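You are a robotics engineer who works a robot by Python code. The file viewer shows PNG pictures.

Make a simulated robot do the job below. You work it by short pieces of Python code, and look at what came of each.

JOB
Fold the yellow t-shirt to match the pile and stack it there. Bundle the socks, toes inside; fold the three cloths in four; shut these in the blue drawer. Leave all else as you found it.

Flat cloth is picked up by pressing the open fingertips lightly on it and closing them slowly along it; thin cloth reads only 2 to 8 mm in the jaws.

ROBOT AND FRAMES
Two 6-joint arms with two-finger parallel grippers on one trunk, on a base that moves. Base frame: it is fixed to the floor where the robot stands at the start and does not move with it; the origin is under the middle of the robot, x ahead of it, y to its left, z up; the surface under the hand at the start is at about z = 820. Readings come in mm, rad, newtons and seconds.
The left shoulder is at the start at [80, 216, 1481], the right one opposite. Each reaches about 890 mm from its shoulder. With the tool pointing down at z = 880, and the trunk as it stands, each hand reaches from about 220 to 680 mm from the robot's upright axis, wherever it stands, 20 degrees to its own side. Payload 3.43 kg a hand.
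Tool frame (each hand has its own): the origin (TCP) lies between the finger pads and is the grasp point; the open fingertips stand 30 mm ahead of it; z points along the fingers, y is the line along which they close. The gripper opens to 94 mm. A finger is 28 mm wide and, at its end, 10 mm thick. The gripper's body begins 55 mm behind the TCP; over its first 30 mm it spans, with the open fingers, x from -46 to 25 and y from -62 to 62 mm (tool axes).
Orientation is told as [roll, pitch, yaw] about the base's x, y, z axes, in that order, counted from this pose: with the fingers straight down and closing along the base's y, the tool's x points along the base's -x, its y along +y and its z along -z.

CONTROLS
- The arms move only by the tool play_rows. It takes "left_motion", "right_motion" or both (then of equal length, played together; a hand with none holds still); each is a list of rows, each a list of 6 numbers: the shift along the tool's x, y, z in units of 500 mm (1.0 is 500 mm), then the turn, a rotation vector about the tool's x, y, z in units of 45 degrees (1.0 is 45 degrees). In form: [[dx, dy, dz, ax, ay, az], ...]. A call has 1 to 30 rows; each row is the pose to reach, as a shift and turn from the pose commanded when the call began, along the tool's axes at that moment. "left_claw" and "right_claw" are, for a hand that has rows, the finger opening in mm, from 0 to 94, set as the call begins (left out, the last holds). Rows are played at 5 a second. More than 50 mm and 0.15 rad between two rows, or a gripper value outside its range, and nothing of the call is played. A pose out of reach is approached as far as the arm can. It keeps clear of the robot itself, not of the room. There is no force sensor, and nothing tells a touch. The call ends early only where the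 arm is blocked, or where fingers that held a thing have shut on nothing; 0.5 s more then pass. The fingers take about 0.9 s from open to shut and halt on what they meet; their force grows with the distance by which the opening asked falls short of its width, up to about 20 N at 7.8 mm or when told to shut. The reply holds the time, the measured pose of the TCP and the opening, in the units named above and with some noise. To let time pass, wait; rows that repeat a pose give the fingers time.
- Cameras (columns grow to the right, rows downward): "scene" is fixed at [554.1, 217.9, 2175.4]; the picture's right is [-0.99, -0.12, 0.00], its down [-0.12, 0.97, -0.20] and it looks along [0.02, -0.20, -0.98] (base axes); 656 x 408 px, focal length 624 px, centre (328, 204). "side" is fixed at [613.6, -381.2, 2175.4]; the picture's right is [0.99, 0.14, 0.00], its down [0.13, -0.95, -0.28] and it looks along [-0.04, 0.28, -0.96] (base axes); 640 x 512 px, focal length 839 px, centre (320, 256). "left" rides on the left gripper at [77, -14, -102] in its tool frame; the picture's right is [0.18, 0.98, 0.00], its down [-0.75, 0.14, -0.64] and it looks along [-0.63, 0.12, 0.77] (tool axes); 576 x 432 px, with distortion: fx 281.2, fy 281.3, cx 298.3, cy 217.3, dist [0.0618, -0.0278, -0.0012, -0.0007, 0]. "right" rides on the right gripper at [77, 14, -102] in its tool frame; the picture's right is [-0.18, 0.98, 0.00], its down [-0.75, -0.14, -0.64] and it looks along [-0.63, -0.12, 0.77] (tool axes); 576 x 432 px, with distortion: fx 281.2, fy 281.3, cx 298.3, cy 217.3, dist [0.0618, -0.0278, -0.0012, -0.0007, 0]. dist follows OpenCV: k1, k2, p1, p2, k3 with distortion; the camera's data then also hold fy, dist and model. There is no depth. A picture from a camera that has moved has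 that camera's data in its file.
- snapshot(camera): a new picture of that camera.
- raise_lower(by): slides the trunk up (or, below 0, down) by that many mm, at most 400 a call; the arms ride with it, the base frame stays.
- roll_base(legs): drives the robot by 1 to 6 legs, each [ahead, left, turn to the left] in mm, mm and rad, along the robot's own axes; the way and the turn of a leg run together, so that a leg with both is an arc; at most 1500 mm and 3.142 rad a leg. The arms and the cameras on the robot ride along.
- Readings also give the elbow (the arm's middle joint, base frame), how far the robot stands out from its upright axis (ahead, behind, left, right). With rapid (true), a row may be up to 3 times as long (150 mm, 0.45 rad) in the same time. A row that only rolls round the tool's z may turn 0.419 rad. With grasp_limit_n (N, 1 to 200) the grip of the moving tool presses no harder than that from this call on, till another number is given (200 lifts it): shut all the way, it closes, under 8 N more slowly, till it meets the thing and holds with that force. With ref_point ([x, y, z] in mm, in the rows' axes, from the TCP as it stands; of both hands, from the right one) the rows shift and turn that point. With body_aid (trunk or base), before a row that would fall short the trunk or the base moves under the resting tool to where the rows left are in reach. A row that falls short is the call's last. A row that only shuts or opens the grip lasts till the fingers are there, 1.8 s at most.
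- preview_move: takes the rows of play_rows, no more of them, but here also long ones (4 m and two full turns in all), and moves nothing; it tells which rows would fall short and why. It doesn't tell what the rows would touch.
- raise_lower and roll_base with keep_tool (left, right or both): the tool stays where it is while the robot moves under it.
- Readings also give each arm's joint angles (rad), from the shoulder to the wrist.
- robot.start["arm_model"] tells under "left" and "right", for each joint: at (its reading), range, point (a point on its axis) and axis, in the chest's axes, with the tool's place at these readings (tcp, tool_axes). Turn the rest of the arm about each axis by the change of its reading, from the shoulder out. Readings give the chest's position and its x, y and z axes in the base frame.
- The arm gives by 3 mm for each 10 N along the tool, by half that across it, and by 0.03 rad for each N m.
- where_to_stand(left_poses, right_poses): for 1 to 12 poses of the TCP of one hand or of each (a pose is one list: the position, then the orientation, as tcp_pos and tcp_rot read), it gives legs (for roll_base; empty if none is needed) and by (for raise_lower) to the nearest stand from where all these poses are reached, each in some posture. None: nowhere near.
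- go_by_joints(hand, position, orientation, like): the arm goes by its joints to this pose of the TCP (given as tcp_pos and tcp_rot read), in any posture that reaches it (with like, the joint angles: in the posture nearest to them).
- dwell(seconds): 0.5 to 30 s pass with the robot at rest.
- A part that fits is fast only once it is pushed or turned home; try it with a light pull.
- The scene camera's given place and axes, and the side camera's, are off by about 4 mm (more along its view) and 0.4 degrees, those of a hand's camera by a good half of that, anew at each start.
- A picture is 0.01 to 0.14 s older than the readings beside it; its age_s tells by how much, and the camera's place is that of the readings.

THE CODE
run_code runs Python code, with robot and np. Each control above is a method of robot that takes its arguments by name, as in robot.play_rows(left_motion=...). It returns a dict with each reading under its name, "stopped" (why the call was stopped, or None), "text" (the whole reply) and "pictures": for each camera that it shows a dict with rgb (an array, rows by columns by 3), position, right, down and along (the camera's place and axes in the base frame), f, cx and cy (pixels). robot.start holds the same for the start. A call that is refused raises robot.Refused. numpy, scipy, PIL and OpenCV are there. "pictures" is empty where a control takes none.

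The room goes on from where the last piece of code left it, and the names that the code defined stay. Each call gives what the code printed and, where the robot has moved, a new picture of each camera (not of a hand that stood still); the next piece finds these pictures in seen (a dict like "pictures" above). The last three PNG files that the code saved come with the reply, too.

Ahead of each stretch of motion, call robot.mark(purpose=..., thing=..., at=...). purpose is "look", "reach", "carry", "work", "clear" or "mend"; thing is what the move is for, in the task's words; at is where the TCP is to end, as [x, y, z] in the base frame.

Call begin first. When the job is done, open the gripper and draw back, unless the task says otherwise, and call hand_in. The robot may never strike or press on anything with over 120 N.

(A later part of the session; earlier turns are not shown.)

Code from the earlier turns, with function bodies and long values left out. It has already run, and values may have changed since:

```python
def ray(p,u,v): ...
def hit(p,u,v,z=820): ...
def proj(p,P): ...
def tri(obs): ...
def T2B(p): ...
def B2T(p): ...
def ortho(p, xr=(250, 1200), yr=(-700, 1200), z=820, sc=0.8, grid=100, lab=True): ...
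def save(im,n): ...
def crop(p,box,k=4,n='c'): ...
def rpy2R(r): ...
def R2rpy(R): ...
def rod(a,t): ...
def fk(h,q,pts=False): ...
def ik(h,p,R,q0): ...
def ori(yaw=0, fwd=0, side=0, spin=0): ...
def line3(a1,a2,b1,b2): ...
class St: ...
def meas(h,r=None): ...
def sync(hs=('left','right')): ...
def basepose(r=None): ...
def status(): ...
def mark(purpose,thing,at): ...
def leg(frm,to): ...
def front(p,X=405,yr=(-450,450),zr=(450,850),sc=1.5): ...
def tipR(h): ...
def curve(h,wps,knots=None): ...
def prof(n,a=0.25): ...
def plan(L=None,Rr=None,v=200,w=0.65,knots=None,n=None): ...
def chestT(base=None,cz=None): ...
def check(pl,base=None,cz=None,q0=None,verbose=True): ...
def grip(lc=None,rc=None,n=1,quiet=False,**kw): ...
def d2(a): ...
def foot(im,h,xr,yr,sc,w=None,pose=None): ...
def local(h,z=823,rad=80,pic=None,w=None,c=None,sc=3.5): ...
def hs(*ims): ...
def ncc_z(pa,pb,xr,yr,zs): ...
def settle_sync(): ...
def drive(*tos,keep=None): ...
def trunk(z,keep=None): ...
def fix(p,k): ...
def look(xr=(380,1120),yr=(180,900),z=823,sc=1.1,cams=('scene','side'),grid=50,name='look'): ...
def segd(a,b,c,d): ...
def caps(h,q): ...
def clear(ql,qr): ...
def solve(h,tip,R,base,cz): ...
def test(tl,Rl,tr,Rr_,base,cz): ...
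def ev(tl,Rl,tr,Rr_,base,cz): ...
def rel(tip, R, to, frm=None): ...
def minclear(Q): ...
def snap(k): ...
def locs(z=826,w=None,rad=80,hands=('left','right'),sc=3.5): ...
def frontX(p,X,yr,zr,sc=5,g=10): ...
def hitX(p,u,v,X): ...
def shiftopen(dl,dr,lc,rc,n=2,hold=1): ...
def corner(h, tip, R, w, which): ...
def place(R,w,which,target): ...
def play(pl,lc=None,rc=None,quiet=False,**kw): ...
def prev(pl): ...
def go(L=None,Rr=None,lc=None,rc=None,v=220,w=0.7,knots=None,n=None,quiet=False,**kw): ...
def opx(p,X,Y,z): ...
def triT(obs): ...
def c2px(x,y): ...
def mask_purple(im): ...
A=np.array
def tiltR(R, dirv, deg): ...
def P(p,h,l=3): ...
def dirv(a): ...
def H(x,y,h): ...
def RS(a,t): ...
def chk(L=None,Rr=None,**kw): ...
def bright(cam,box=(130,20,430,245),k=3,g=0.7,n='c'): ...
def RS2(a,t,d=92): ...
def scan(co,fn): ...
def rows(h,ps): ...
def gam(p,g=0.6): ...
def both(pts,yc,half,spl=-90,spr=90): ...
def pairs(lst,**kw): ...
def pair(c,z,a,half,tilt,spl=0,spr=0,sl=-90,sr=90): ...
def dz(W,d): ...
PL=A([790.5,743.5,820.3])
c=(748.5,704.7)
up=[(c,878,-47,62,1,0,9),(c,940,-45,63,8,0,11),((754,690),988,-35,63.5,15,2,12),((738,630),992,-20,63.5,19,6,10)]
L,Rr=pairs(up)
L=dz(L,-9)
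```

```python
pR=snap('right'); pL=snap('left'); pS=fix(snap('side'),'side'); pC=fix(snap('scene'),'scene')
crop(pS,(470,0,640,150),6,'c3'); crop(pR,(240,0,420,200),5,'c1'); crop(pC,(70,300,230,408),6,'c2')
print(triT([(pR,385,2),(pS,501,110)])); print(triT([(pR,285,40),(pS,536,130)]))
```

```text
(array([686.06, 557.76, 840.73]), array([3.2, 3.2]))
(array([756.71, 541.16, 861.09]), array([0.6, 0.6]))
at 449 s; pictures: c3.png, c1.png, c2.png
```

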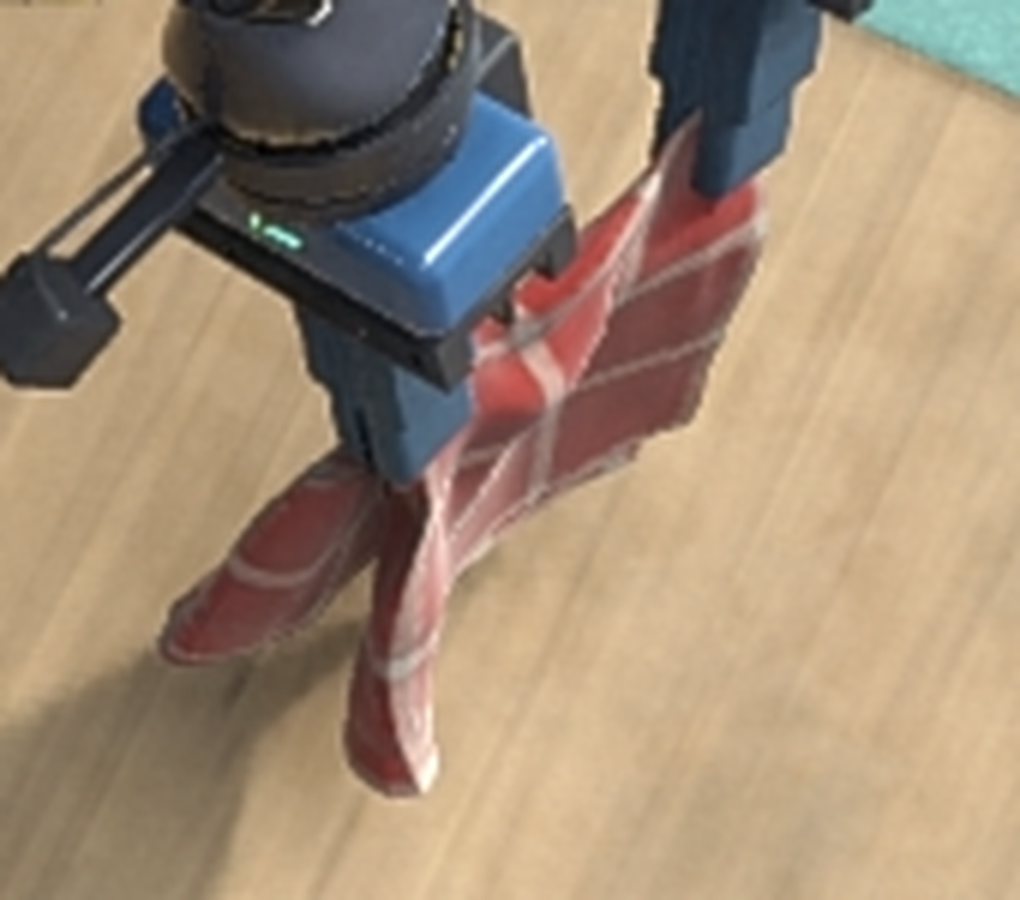

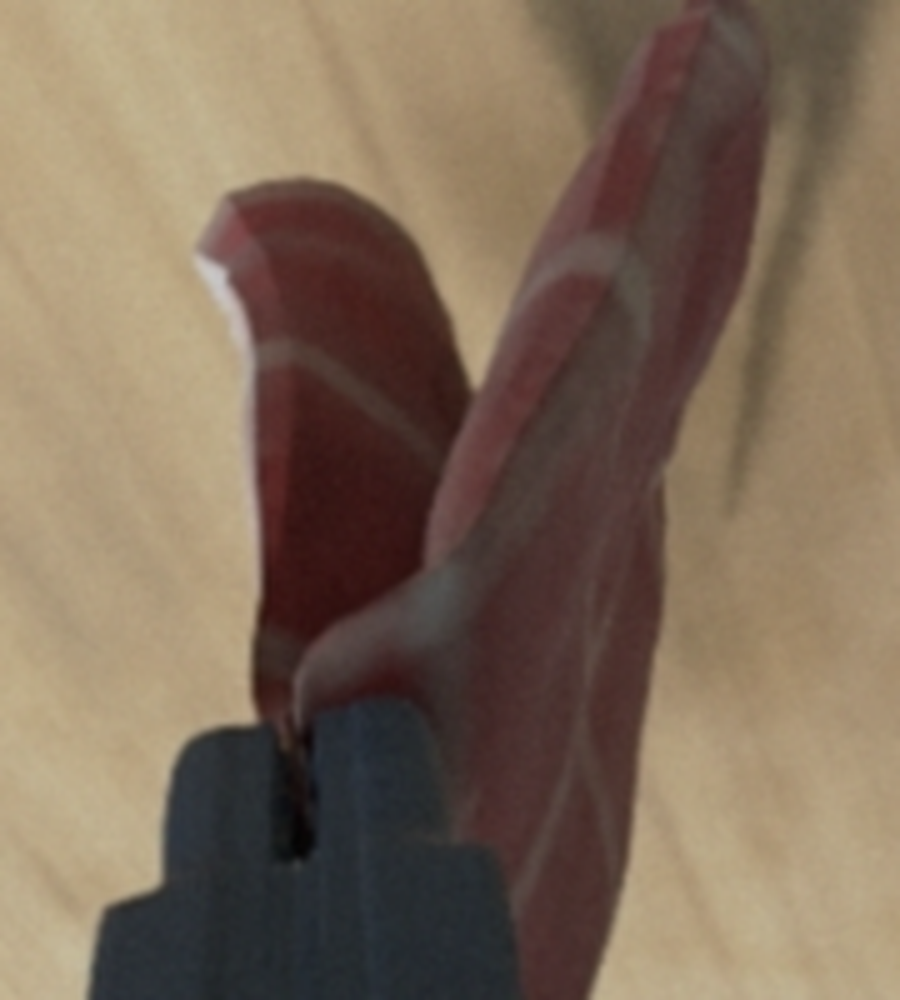

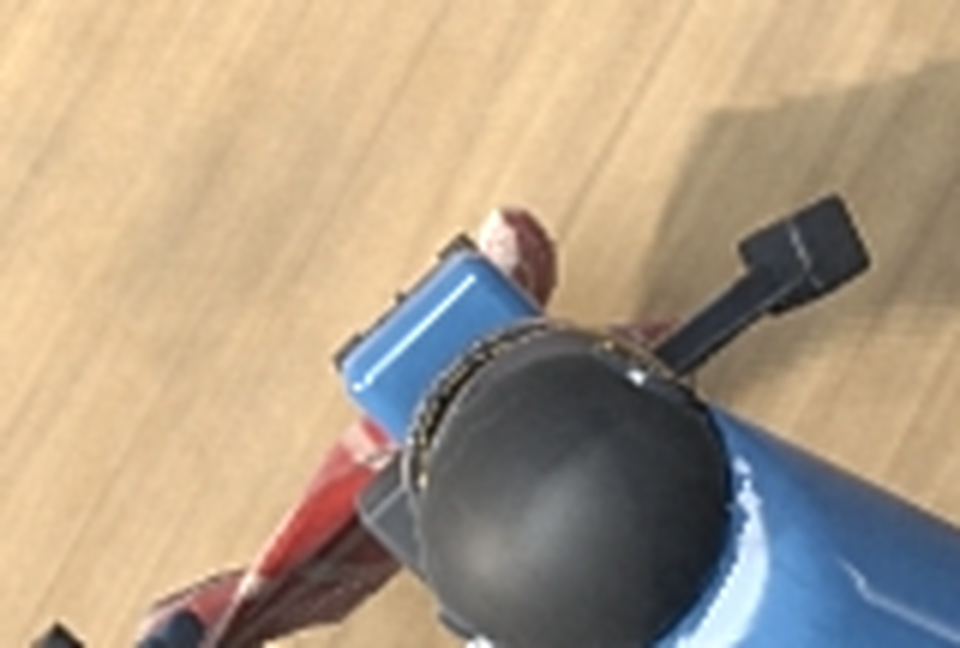

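```python
dn=[((726,634),976,-20,63.5,29,6,10),((686,649),958,-20,63.5,30,6,9),((626,671),893,-20,63.5,29,6,8),((572,690),837,-20,63.5,27,6,6)]
L,Rr=pairs(dn); L=[(t+A([0,0,d]),R) for (t,R),d in zip(L,(-9,-9,-6,-2))]
assert chk(L,Rr,v=110)
mark('work','red checked cloth',Rr[-1][0])
go(L,Rr,v=110)
save(hs(snap('left')['rgb'],snap('right')['rgb']),'h')
crop(snap('side'),(430,0,600,150),6,'c3')
```

```text
left n 16 maxerr 0.0 bad [] 
   qmin [-0.78 -0.18  0.    1.6  -0.1  -1.65 -1.33] qmax [-0.6   0.41  0.    1.86  0.01 -1.19 -1.15] maxstep 0.07
right n 16 maxerr 0.0 bad [] 
   qmin [-0.39 -0.55  0.    2.11 -0.25 -1.8  -1.3 ] qmax [ 0.07  0.04  0.    2.27  0.08 -1.14 -0.8 ] maxstep 0.10
True (15, (np.float64(56.03079505725967), 'body', 'body'))
t 452.4 stopped None base [215.4 799.2  -0.1] chest z 1414.6
  left tip [592.6  749.16 835.54] err [-1.29 -0.36  0.42] roterr [-0.23 -0.43 -0.22] w 2.8 q [-0.78 -0.18  0.    1.84 -0.1  -1.18 -1.15]
  right tip [550.81 630.89 838.16] err [0.44 0.49 1.12] roterr [ 0.11 -0.18  0.07] w 2.4 q [-0.38 -0.55  0.    2.11 -0.25 -1.14 -0.81]
at 453 s; pictures: scene, right, left, side, h.png, c3.png
```

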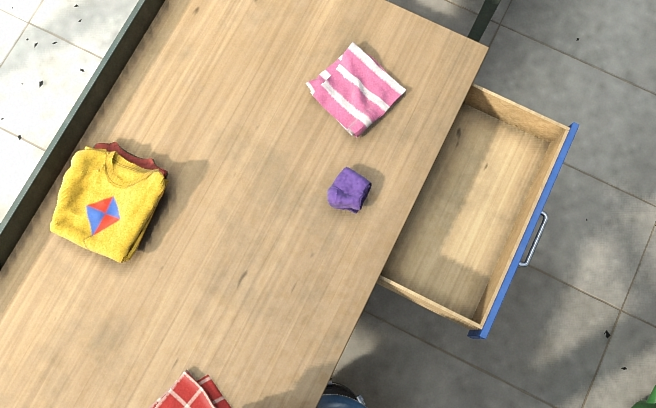

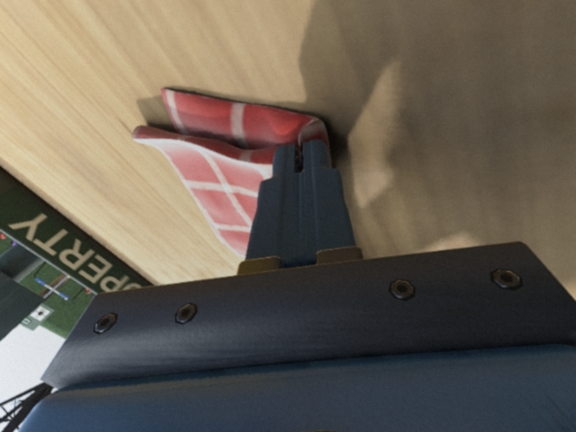

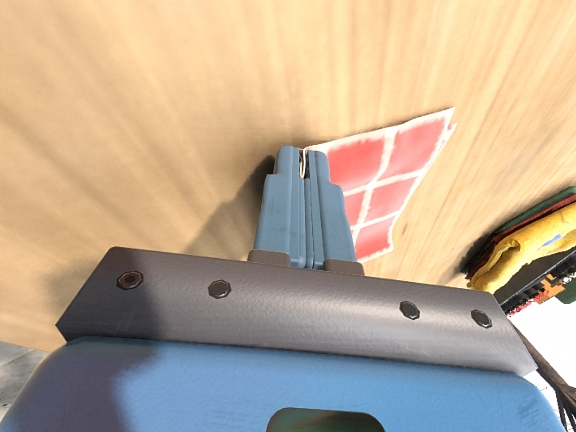

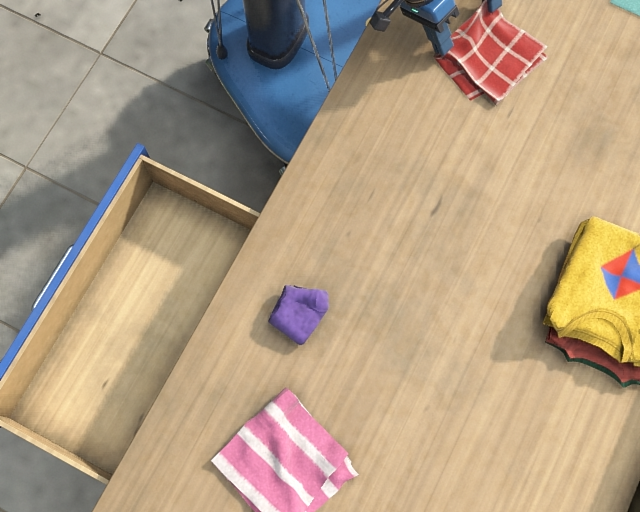

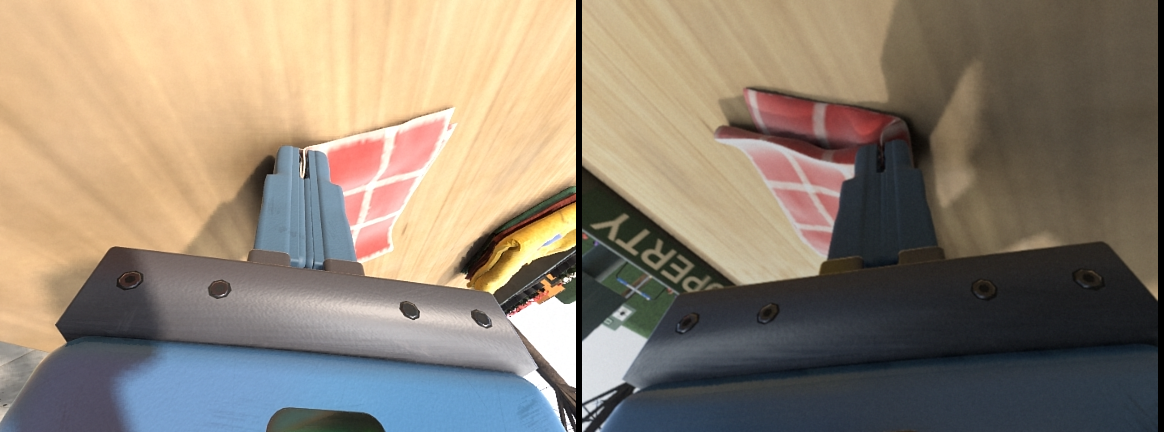

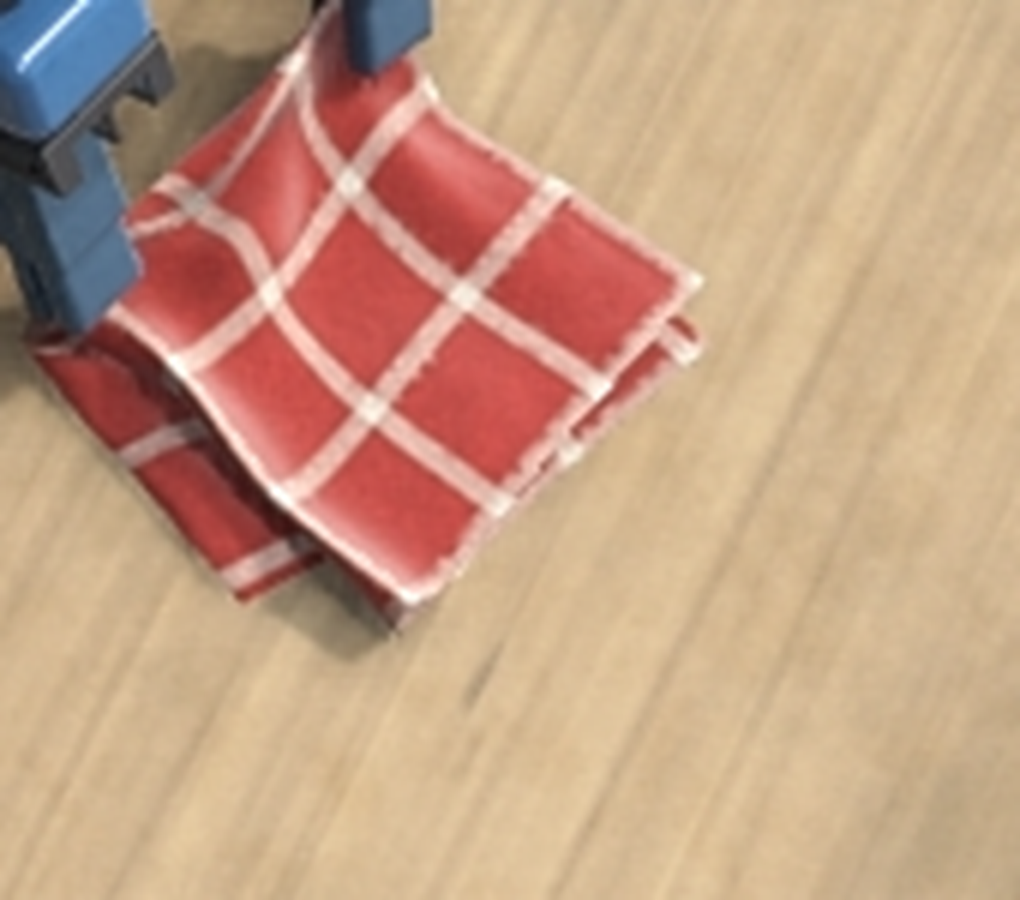

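```python
pR=snap('right'); pL=snap('left'); pS=fix(snap('side'),'side'); pC=fix(snap('scene'),'scene')
crop(pC,(130,350,260,408),8,'c2'); crop(pR,(110,60,350,270),4,'c1'); crop(pL,(270,80,490,290),4,'c3')
print('bottom fold corner',triT([(pR,163,89),(pS,430+240/6,600/6)]))
print('top fold corner',triT([(pR,133,133),(pS,430+403/6,612/6)]))
print('top open corner',triT([(pL,454,108),(pS,430+702/6,280/6)]))
print('2nd open corner',triT([(pL,456,124),(pS,430+703/6,345/6)]))
```

```text
bottom fold corner (array([631.76, 566.83, 817.88]), array([1.6, 1.6]))
top fold corner (array([676.58, 578.34, 831.17]), array([1.9, 1.9]))
top open corner (array([713.32, 725.31, 821.65]), array([1.9, 1.9]))
2nd open corner (array([722.75, 706.66, 820.23]), array([2.7, 2.7]))
at 453 s; pictures: c2.png, c1.png, c3.png
```

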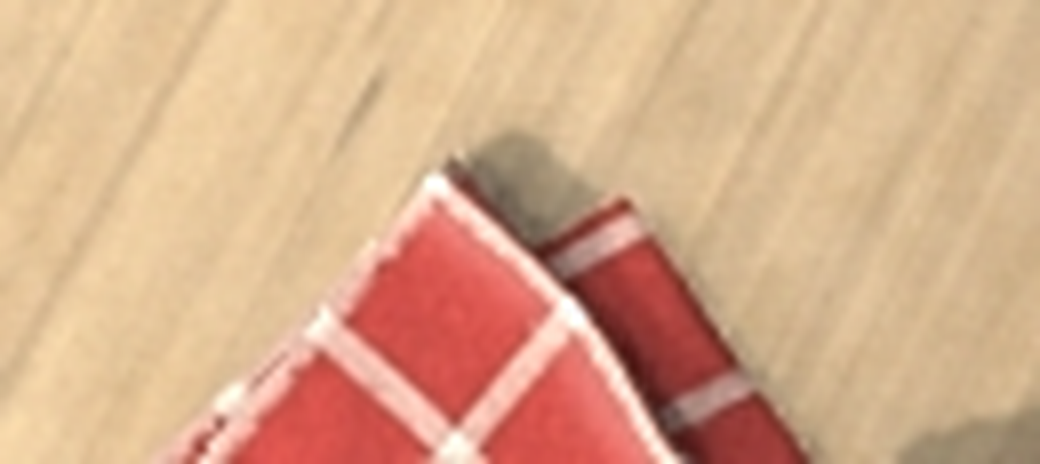

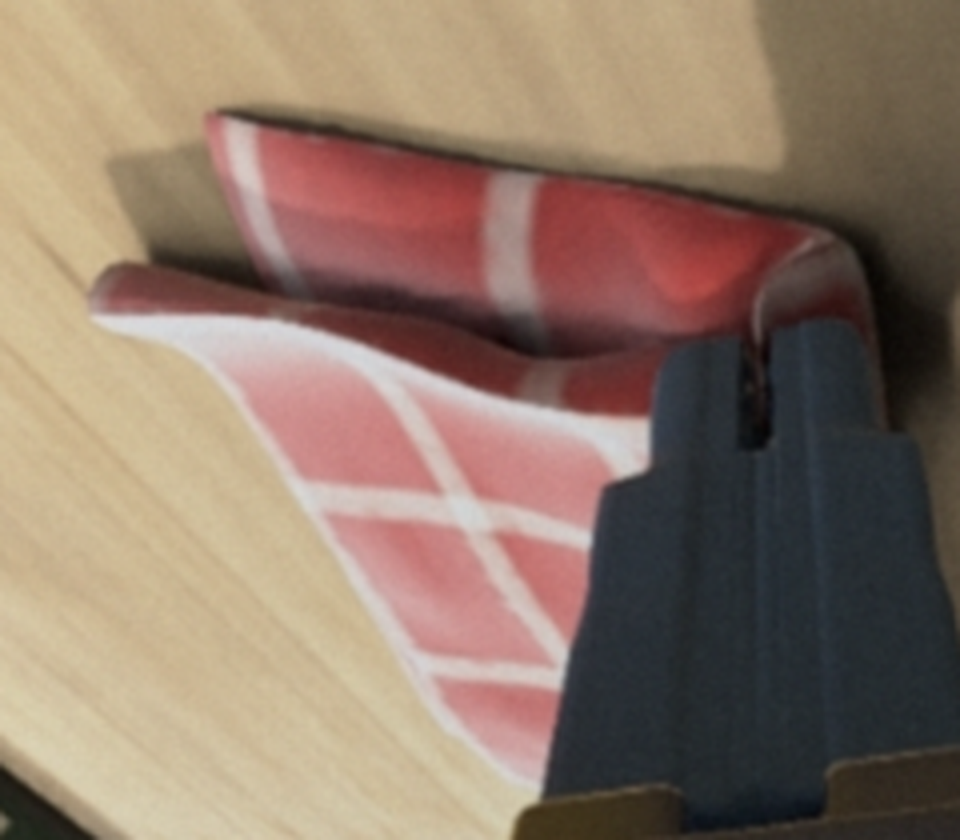

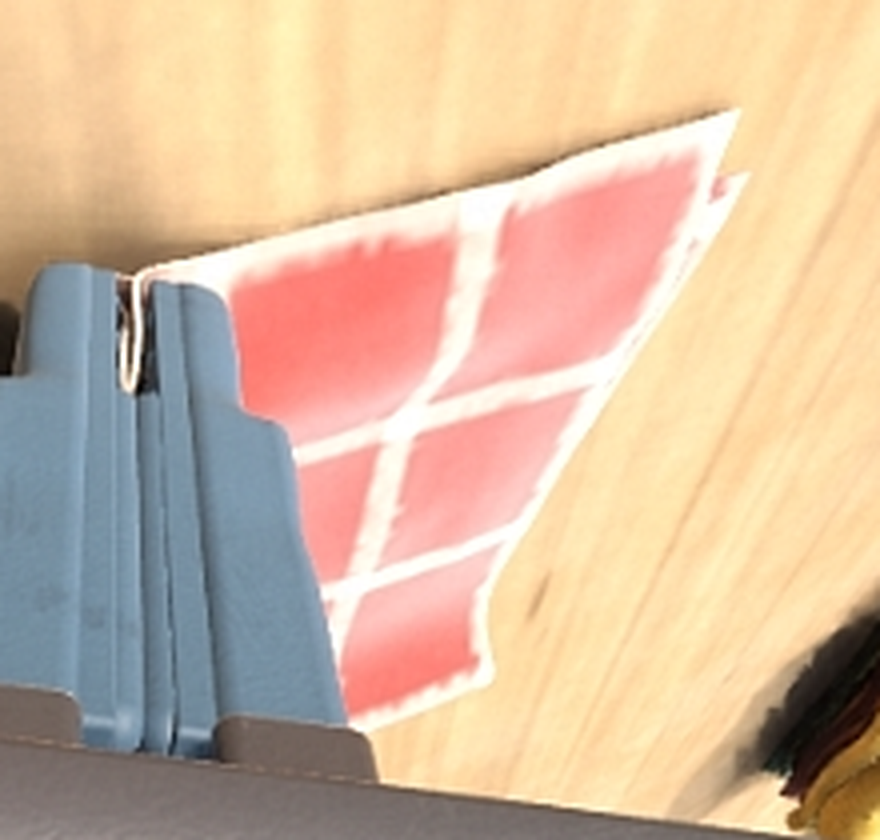

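```python
pl_,Rl_=tipR('left'); pr_,Rr_=tipR('right')
RdL=ori(spin=-90,fwd=14); RdR=ori(spin=90,fwd=14)
L=[(pl_-50*Rl_[:,2],Rl_),(A([640,900,905.]),ori(spin=-100,fwd=20)),(A([790,1105,868.]),RdL)]
Rr=[(pr_-50*Rr_[:,2],Rr_),(A([610,750,915.]),ori(spin=80,fwd=20)),(A([785,930,868.]),RdR)]
print(chk(L,Rr,v=240))
for h,p,R in (('left',(822,1110,823),RdL),('right',(815,930,823),RdR)):
    print(h,solve(h,A(p,float),R,basepose(),1414.5))
```

```text
left n 14 maxerr 0.0 bad [] 
   qmin [-0.8  -0.23  0.    1.5  -0.13 -1.61 -1.77] qmax [ 0.2   0.26  0.    2.11  0.05 -1.23 -1.14] maxstep 0.13
right n 14 maxerr 0.0 bad [] 
   qmin [-0.68 -0.62  0.    0.94 -0.27 -1.68 -0.88] qmax [-0.41  0.61  0.    2.3  -0.15 -1.17 -0.75] maxstep 0.20
True (6, (np.float64(52.46040113502602), 'wrist', 'wrist'))
True
left (array([ 0.2 ,  0.36,  0.  ,  1.21,  0.05, -1.33, -1.78]), np.float64(3.8784984319835274e-13))
right (array([-0.64,  0.87,  0.  ,  0.3 , -0.18, -0.98, -0.84]), np.float64(1.5513719610096865e-13))
at 453 s; pictures: none, as the robot has not moved
```

```python
RdL=ori(spin=-90,fwd=20); RdR=ori(spin=90,fwd=22)
L=[(pl_-42*Rl_[:,2]+A([3,-1,3]),Rl_),(A([635,890,915.]),ori(spin=-100,fwd=22)),(A([790,1125,868.]),RdL)]
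Rr=[(pr_-42*Rr_[:,2]+A([3,-1,3]),Rr_),(A([615,725,920.]),ori(spin=80,fwd=22)),(A([785,912,868.]),RdR)]
print(chk(L,Rr,v=240)); pl=plan(L,Rr,v=240); assert prev(pl)
mark('clear','red checked cloth',Rr[0][0])
grip(26,26,quiet=True)
mark('reach','turquoise cloth',Rr[-1][0])
go(L,Rr,v=240)
locs(z=822,rad=200,sc=1.6)
crop(snap('side'),(430,0,600,150),6,'c3')
save(hs(snap('left')['rgb'],snap('right')['rgb']),'h')
```

```text
left n 14 maxerr 0.0 bad [] 
   qmin [-0.79 -0.22  0.    1.55 -0.16 -1.59 -1.83] qmax [ 0.26  0.2   0.    2.13  0.09 -1.23 -1.14] maxstep 0.14
right n 14 maxerr 0.0 bad [] 
   qmin [-0.69 -0.6   0.    1.13 -0.26 -1.64 -0.89] qmax [-0.41  0.48  0.    2.29 -0.2  -1.17 -0.78] maxstep 0.17
True (0, (np.float64(57.752893508623146), 'body', 'body'))
True
t 461.1 stopped None base [215.4 799.2  -0.1] chest z 1414.6
  left tip [ 789.37 1125.29  868.11] err [-0.63  0.14  0.11] roterr [0.23 0.   0.21] w 26.0 q [ 0.26  0.21  0.    1.55  0.08 -1.42 -1.82]
  right tip [785.27 911.96 868.11] err [ 0.22 -0.04  0.08] roterr [ 0.11 -0.12 -0.28] w 26.4 q [-0.68  0.48  0.    1.12 -0.25 -1.31 -0.86]
at 461 s; pictures: scene, right, left, side, loc.png, c3.png, h.png
```

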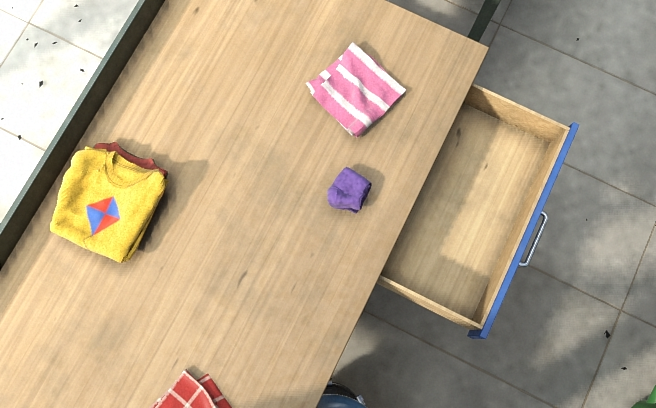

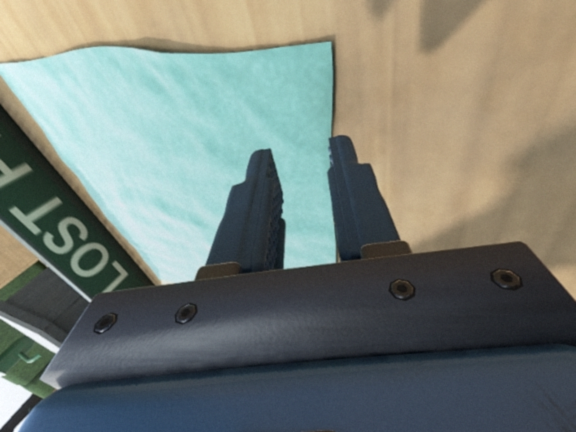

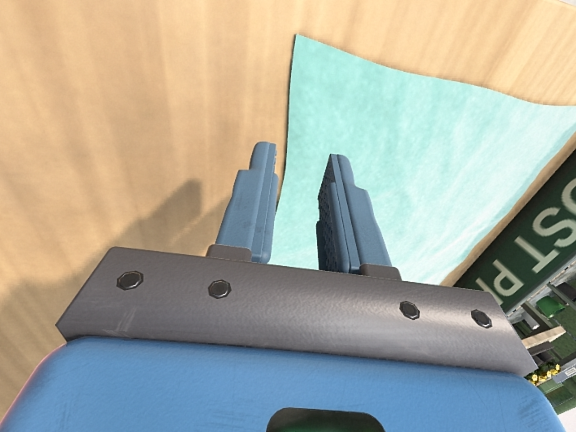

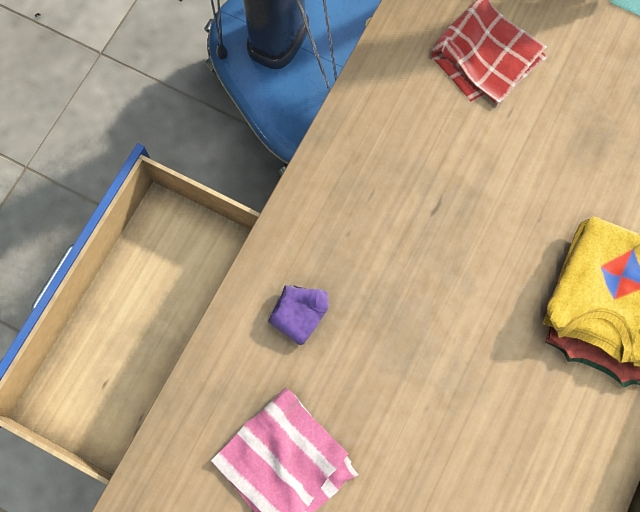

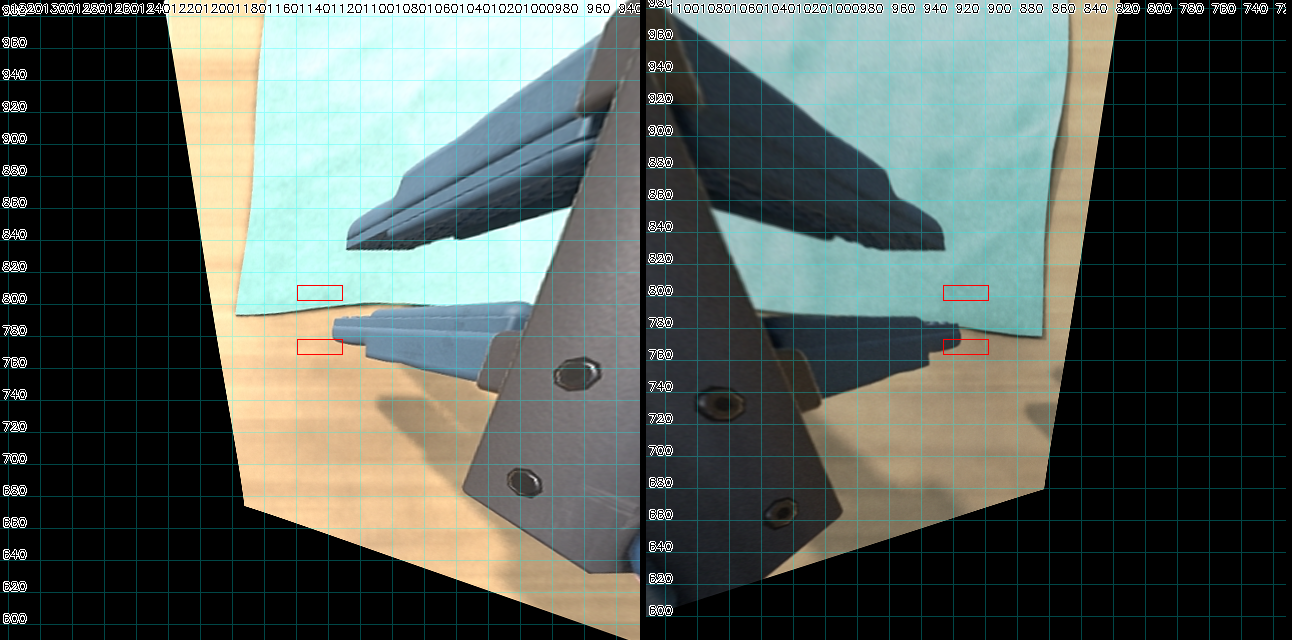

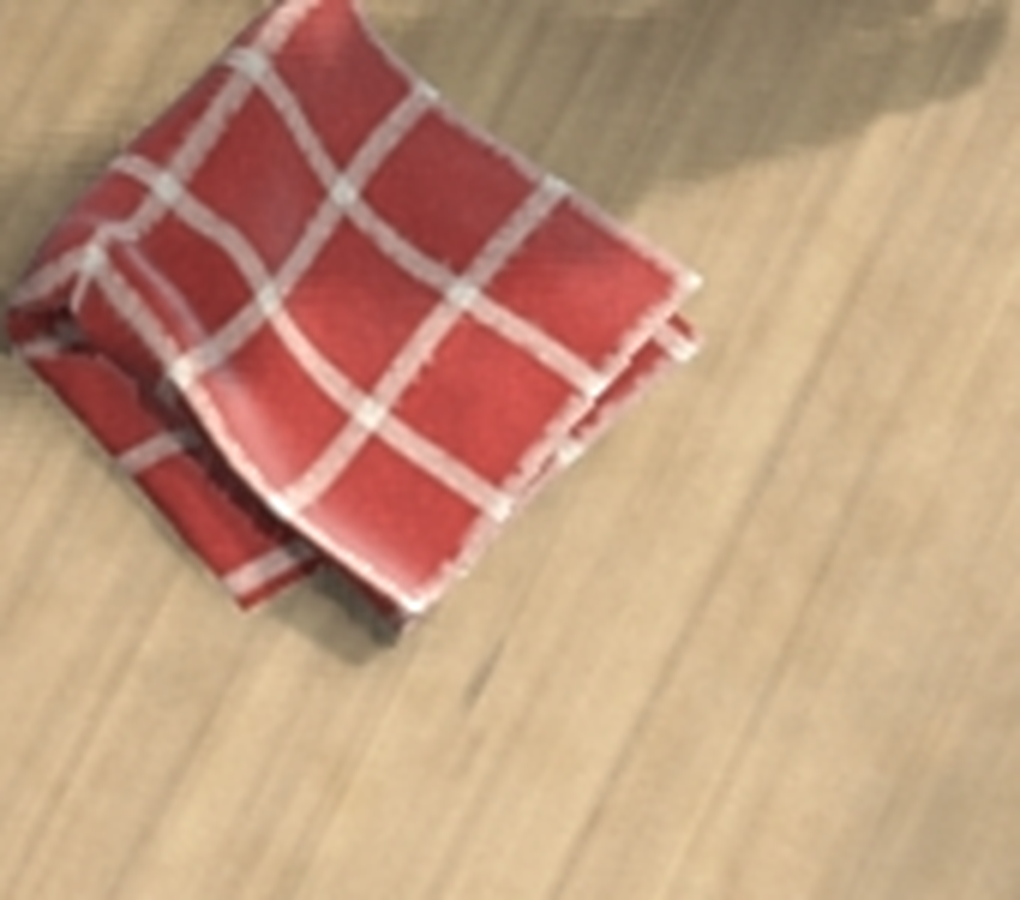

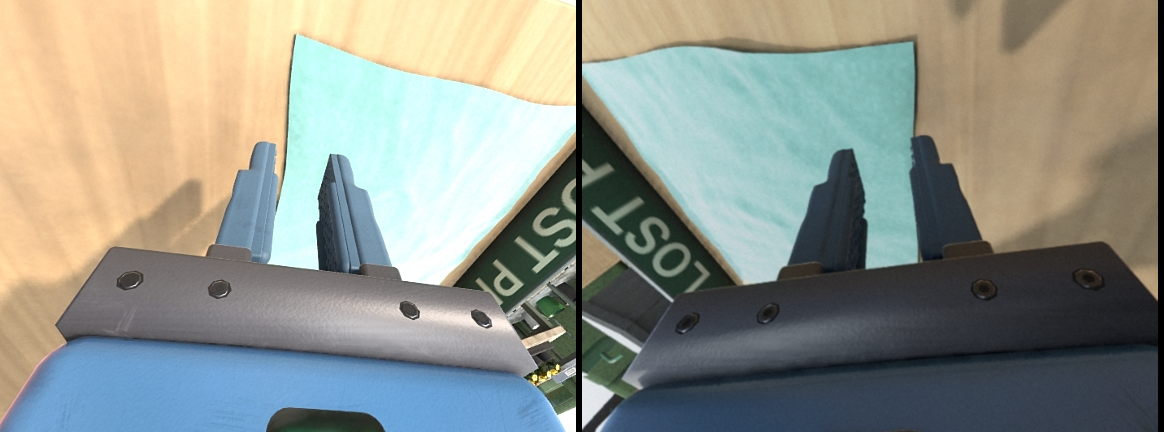

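```python
DL=A([828,1128,823.0]); DR=A([813,908,823.2])
L=[(DL+A([-8,0,16]),RdL),(DL,RdL)]; Rr=[(DR+A([-6,0,16]),RdR),(DR,RdR)]
assert chk(L,Rr,v=70)
mark('reach','turquoise cloth',DR)
go(L,Rr,lc=4,rc=4,v=70)
save(hs(snap('left')['rgb'],snap('right')['rgb']),'h')
```

```text
left n 6 maxerr 0.0 bad [] 
   qmin [ 0.25  0.22  0.    1.25  0.09 -1.4  -1.83] qmax [ 0.26  0.32  0.    1.52  0.09 -1.23 -1.83] maxstep 0.06
right n 6 maxerr 0.0 bad [] 
   qmin [-0.68  0.49  0.    0.8  -0.26 -1.29 -0.86] qmax [-0.65  0.59  0.    1.1  -0.25 -1.09 -0.84] maxstep 0.07
True (0, (np.float64(110.15810737410743), 'fore', 'wrist'))
t 462.8 stopped None base [215.4 799.2  -0.1] chest z 1414.7
  left tip [ 827.74 1128.28  826.25] err [-0.37  0.15  3.21] roterr [ 0.23 -0.23  0.09] w 3.6 q [ 0.24  0.32  0.    1.25  0.08 -1.23 -1.83]
  right tip [813.75 908.05 826.14] err [0.61 0.03 2.88] roterr [ 0.17 -0.29 -0.28] w 4.4 q [-0.64  0.6   0.    0.8  -0.26 -1.09 -0.84]
at 463 s; pictures: scene, right, left, side, h.png
```

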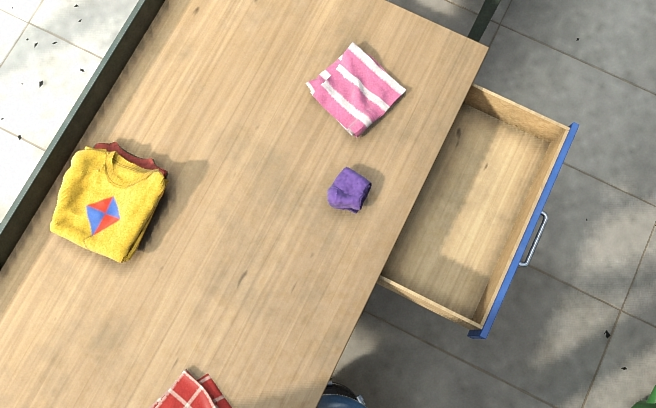

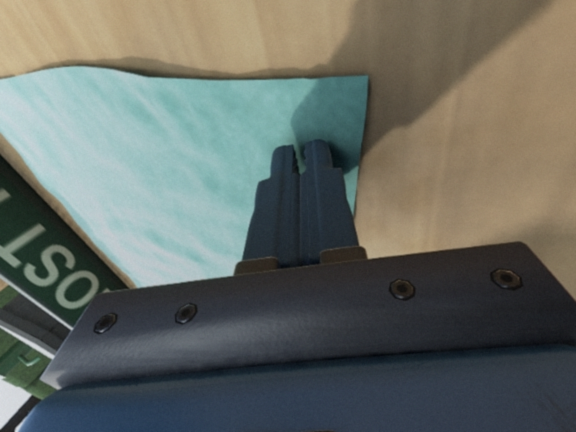

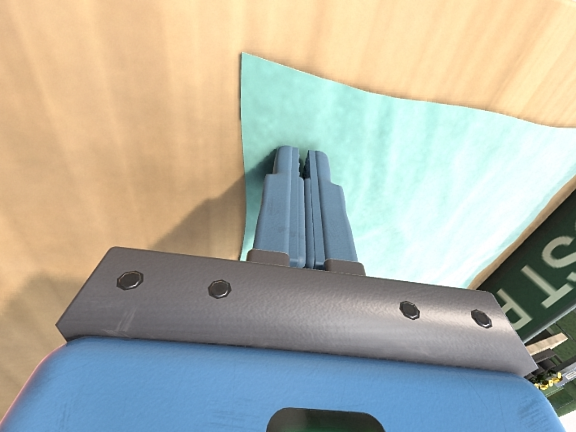

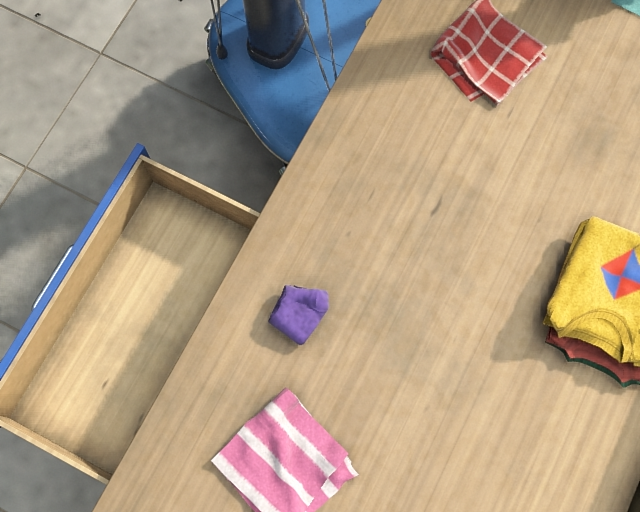

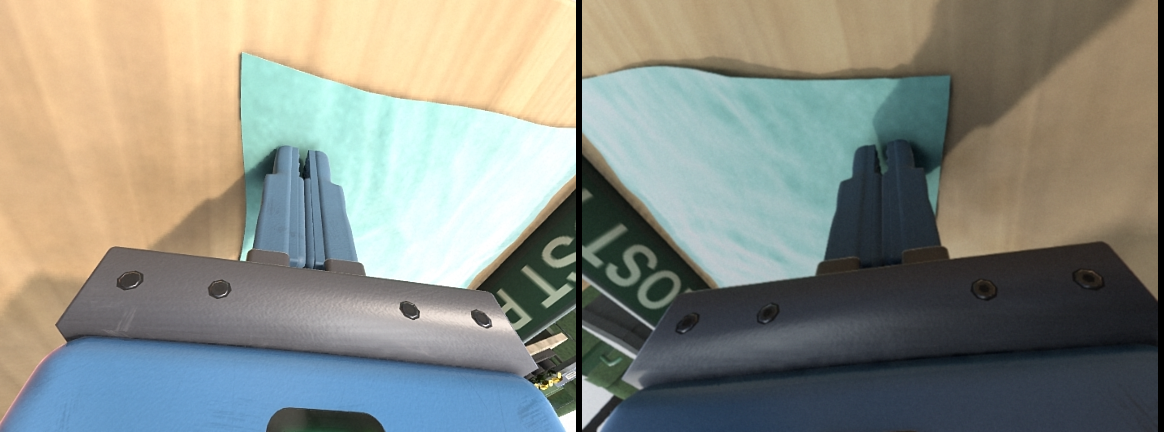

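```python
L=[(A([815,1128,824.7]),RdL),(A([720,1128,824.7]),RdL),(A([621,1128,824.7]),RdL)]
Rr=[(A([801,908,824.7]),RdR),(A([710,908,824.7]),RdR),(A([615,908,824.7]),RdR)]
assert chk(L,Rr,v=120)
mark('work','turquoise cloth',Rr[-1][0])
go(L,Rr,v=120)
locs(z=822,rad=330,sc=0.95)
save(hs(snap('left')['rgb'],snap('right')['rgb']),'h')
```

```text
left n 11 maxerr 0.0 bad [] 
   qmin [ 0.25 -0.24  0.    1.29  0.09 -1.35 -2.01] qmax [ 0.43  0.29  0.    1.9   0.15 -1.24 -1.83] maxstep 0.08
right n 11 maxerr 0.0 bad [] 
   qmin [-0.95  0.12  0.    0.85 -0.31 -1.41 -0.84] qmax [-0.66  0.56  0.    1.52 -0.26 -1.12 -0.61] maxstep 0.10
True (10, (np.float64(100.20045558285582), 'fore', 'wrist'))
t 465.5 stopped None base [215.4 799.2  -0.1] chest z 1414.6
  left tip [ 621.15 1128.19  826.25] err [0.04 0.07 1.51] roterr [ 0.17 -0.23  0.21] w 3.2 q [ 0.43 -0.24  0.    1.9   0.14 -1.34 -2.  ]
  right tip [615.53 907.41 826.14] err [ 0.39 -0.63  1.38] roterr [ 0.17 -0.29 -0.23] w 4.4 q [-0.95  0.12  0.    1.52 -0.32 -1.41 -0.61]
at 465 s; pictures: scene, right, left, side, loc.png, h.png
```

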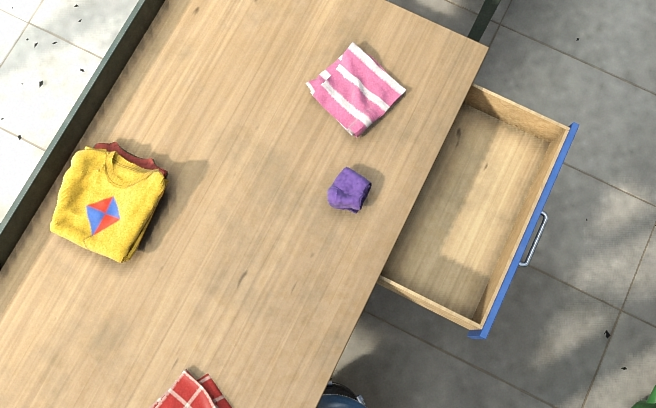

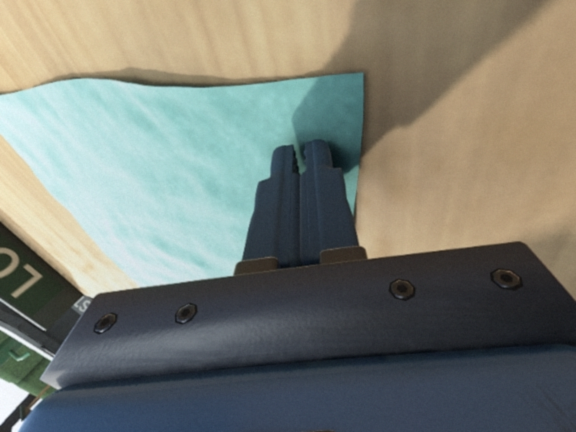

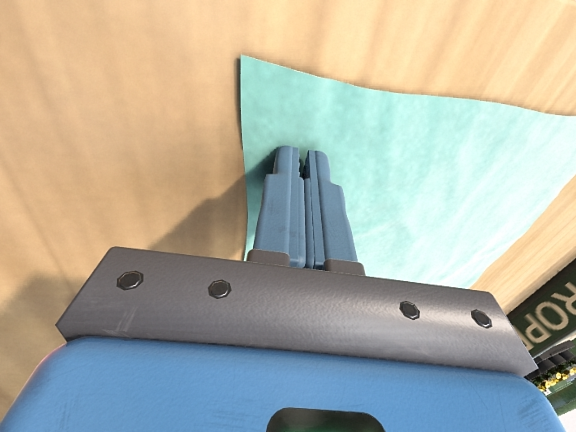

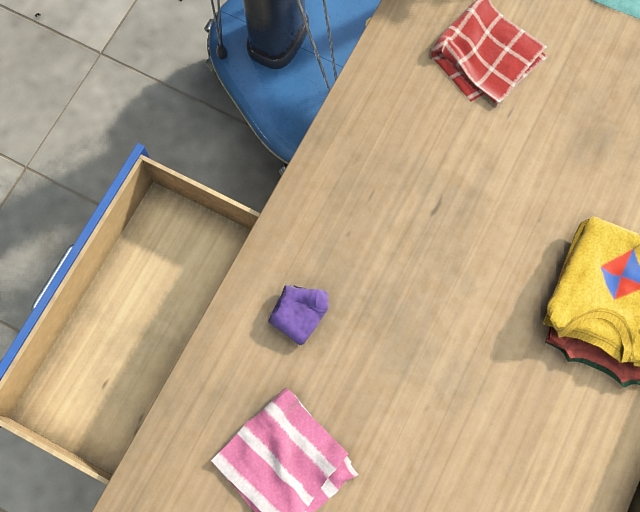

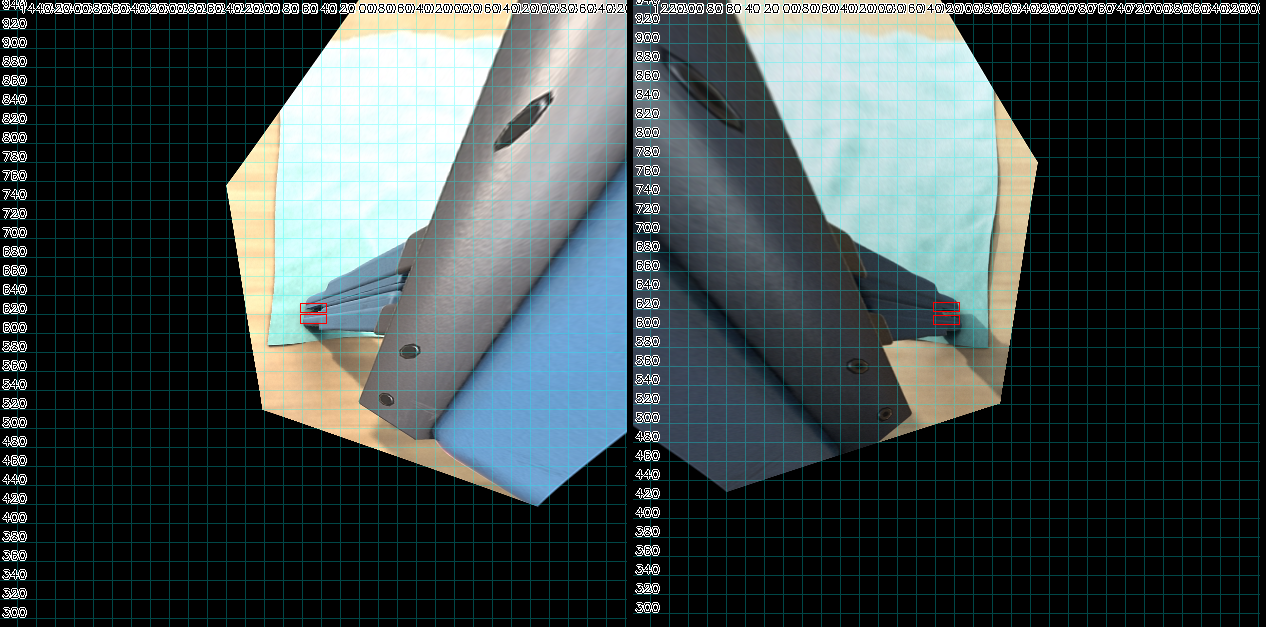

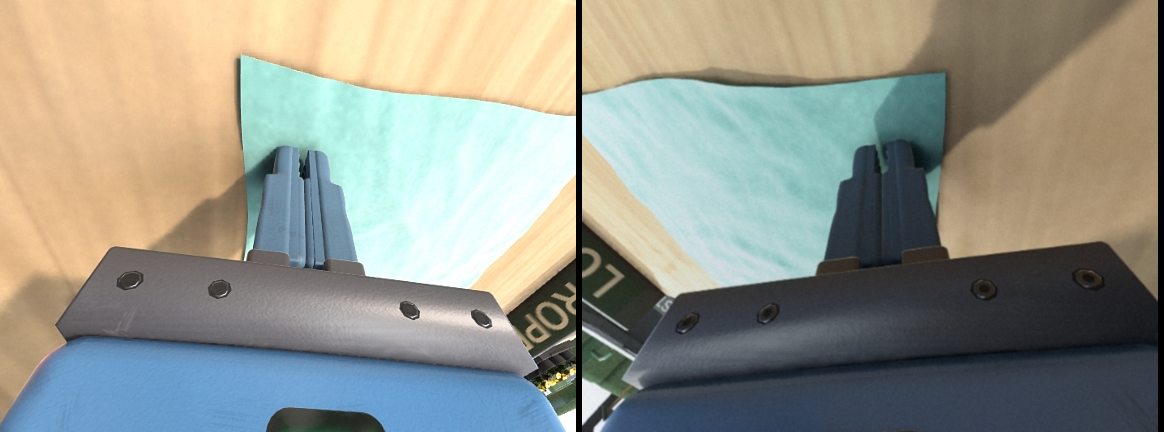

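```python
Hl,Hr=pair((744,1011),868,0,137,0)
pl_,Rl_=tipR('left'); pr_,Rr_=tipR('right')
L=[(pl_+A([4,0,20]),Rl_),(A([680,1138,868.]),ori(spin=-90,fwd=10)),Hl]
Rr=[(pr_+A([4,0,20]),Rr_),(A([675,892,868.]),ori(spin=90,fwd=11)),Hr]
assert chk(L,Rr,v=170)
print(solve('right',A([742,874,820.]),Hr[1],basepose(),1414.5))
mark('reach','turquoise cloth',Hr[0])
go(L,Rr,lc=48,rc=48,v=170)
locs(z=822,rad=200,sc=1.6)
save(hs(snap('left')['rgb'],snap('right')['rgb']),'h')
```

```text
left n 7 maxerr 0.0 bad [] 
   qmin [ 0.29 -0.23  0.    1.43 -0.   -1.75 -2.  ] qmax [ 0.43  0.32  0.    1.95  0.15 -1.39 -1.86] maxstep 0.14
right n 7 maxerr 0.0 bad [] 
   qmin [-0.95  0.12  0.    1.1  -0.31 -1.64 -1.  ] qmax [-0.58  0.53  0.    1.57  0.   -1.45 -0.62] maxstep 0.14
True (0, (np.float64(100.46232717171992), 'fore', 'wrist'))
(array([-0.58,  0.55,  0.  ,  0.91,  0.  , -1.46, -0.99]), np.float64(1.753432064509407e-13))
t 468.1 stopped None base [215.4 799.2  -0.1] chest z 1414.5
  left tip [ 743.63 1148.23  868.6 ] err [-0.31  0.23  0.6 ] roterr [ 0.    0.11 -0.02] w 47.6 q [ 0.29  0.33  0.    1.43 -0.   -1.75 -1.85]
  right tip [744.93 873.79 867.2 ] err [ 0.99 -0.27 -0.8 ] roterr [ 0.11  0.11 -0.11] w 48.0 q [-0.57  0.54  0.    1.09  0.   -1.62 -1.  ]
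at 468 s; pictures: scene, right, left, side, loc.png, h.png
```

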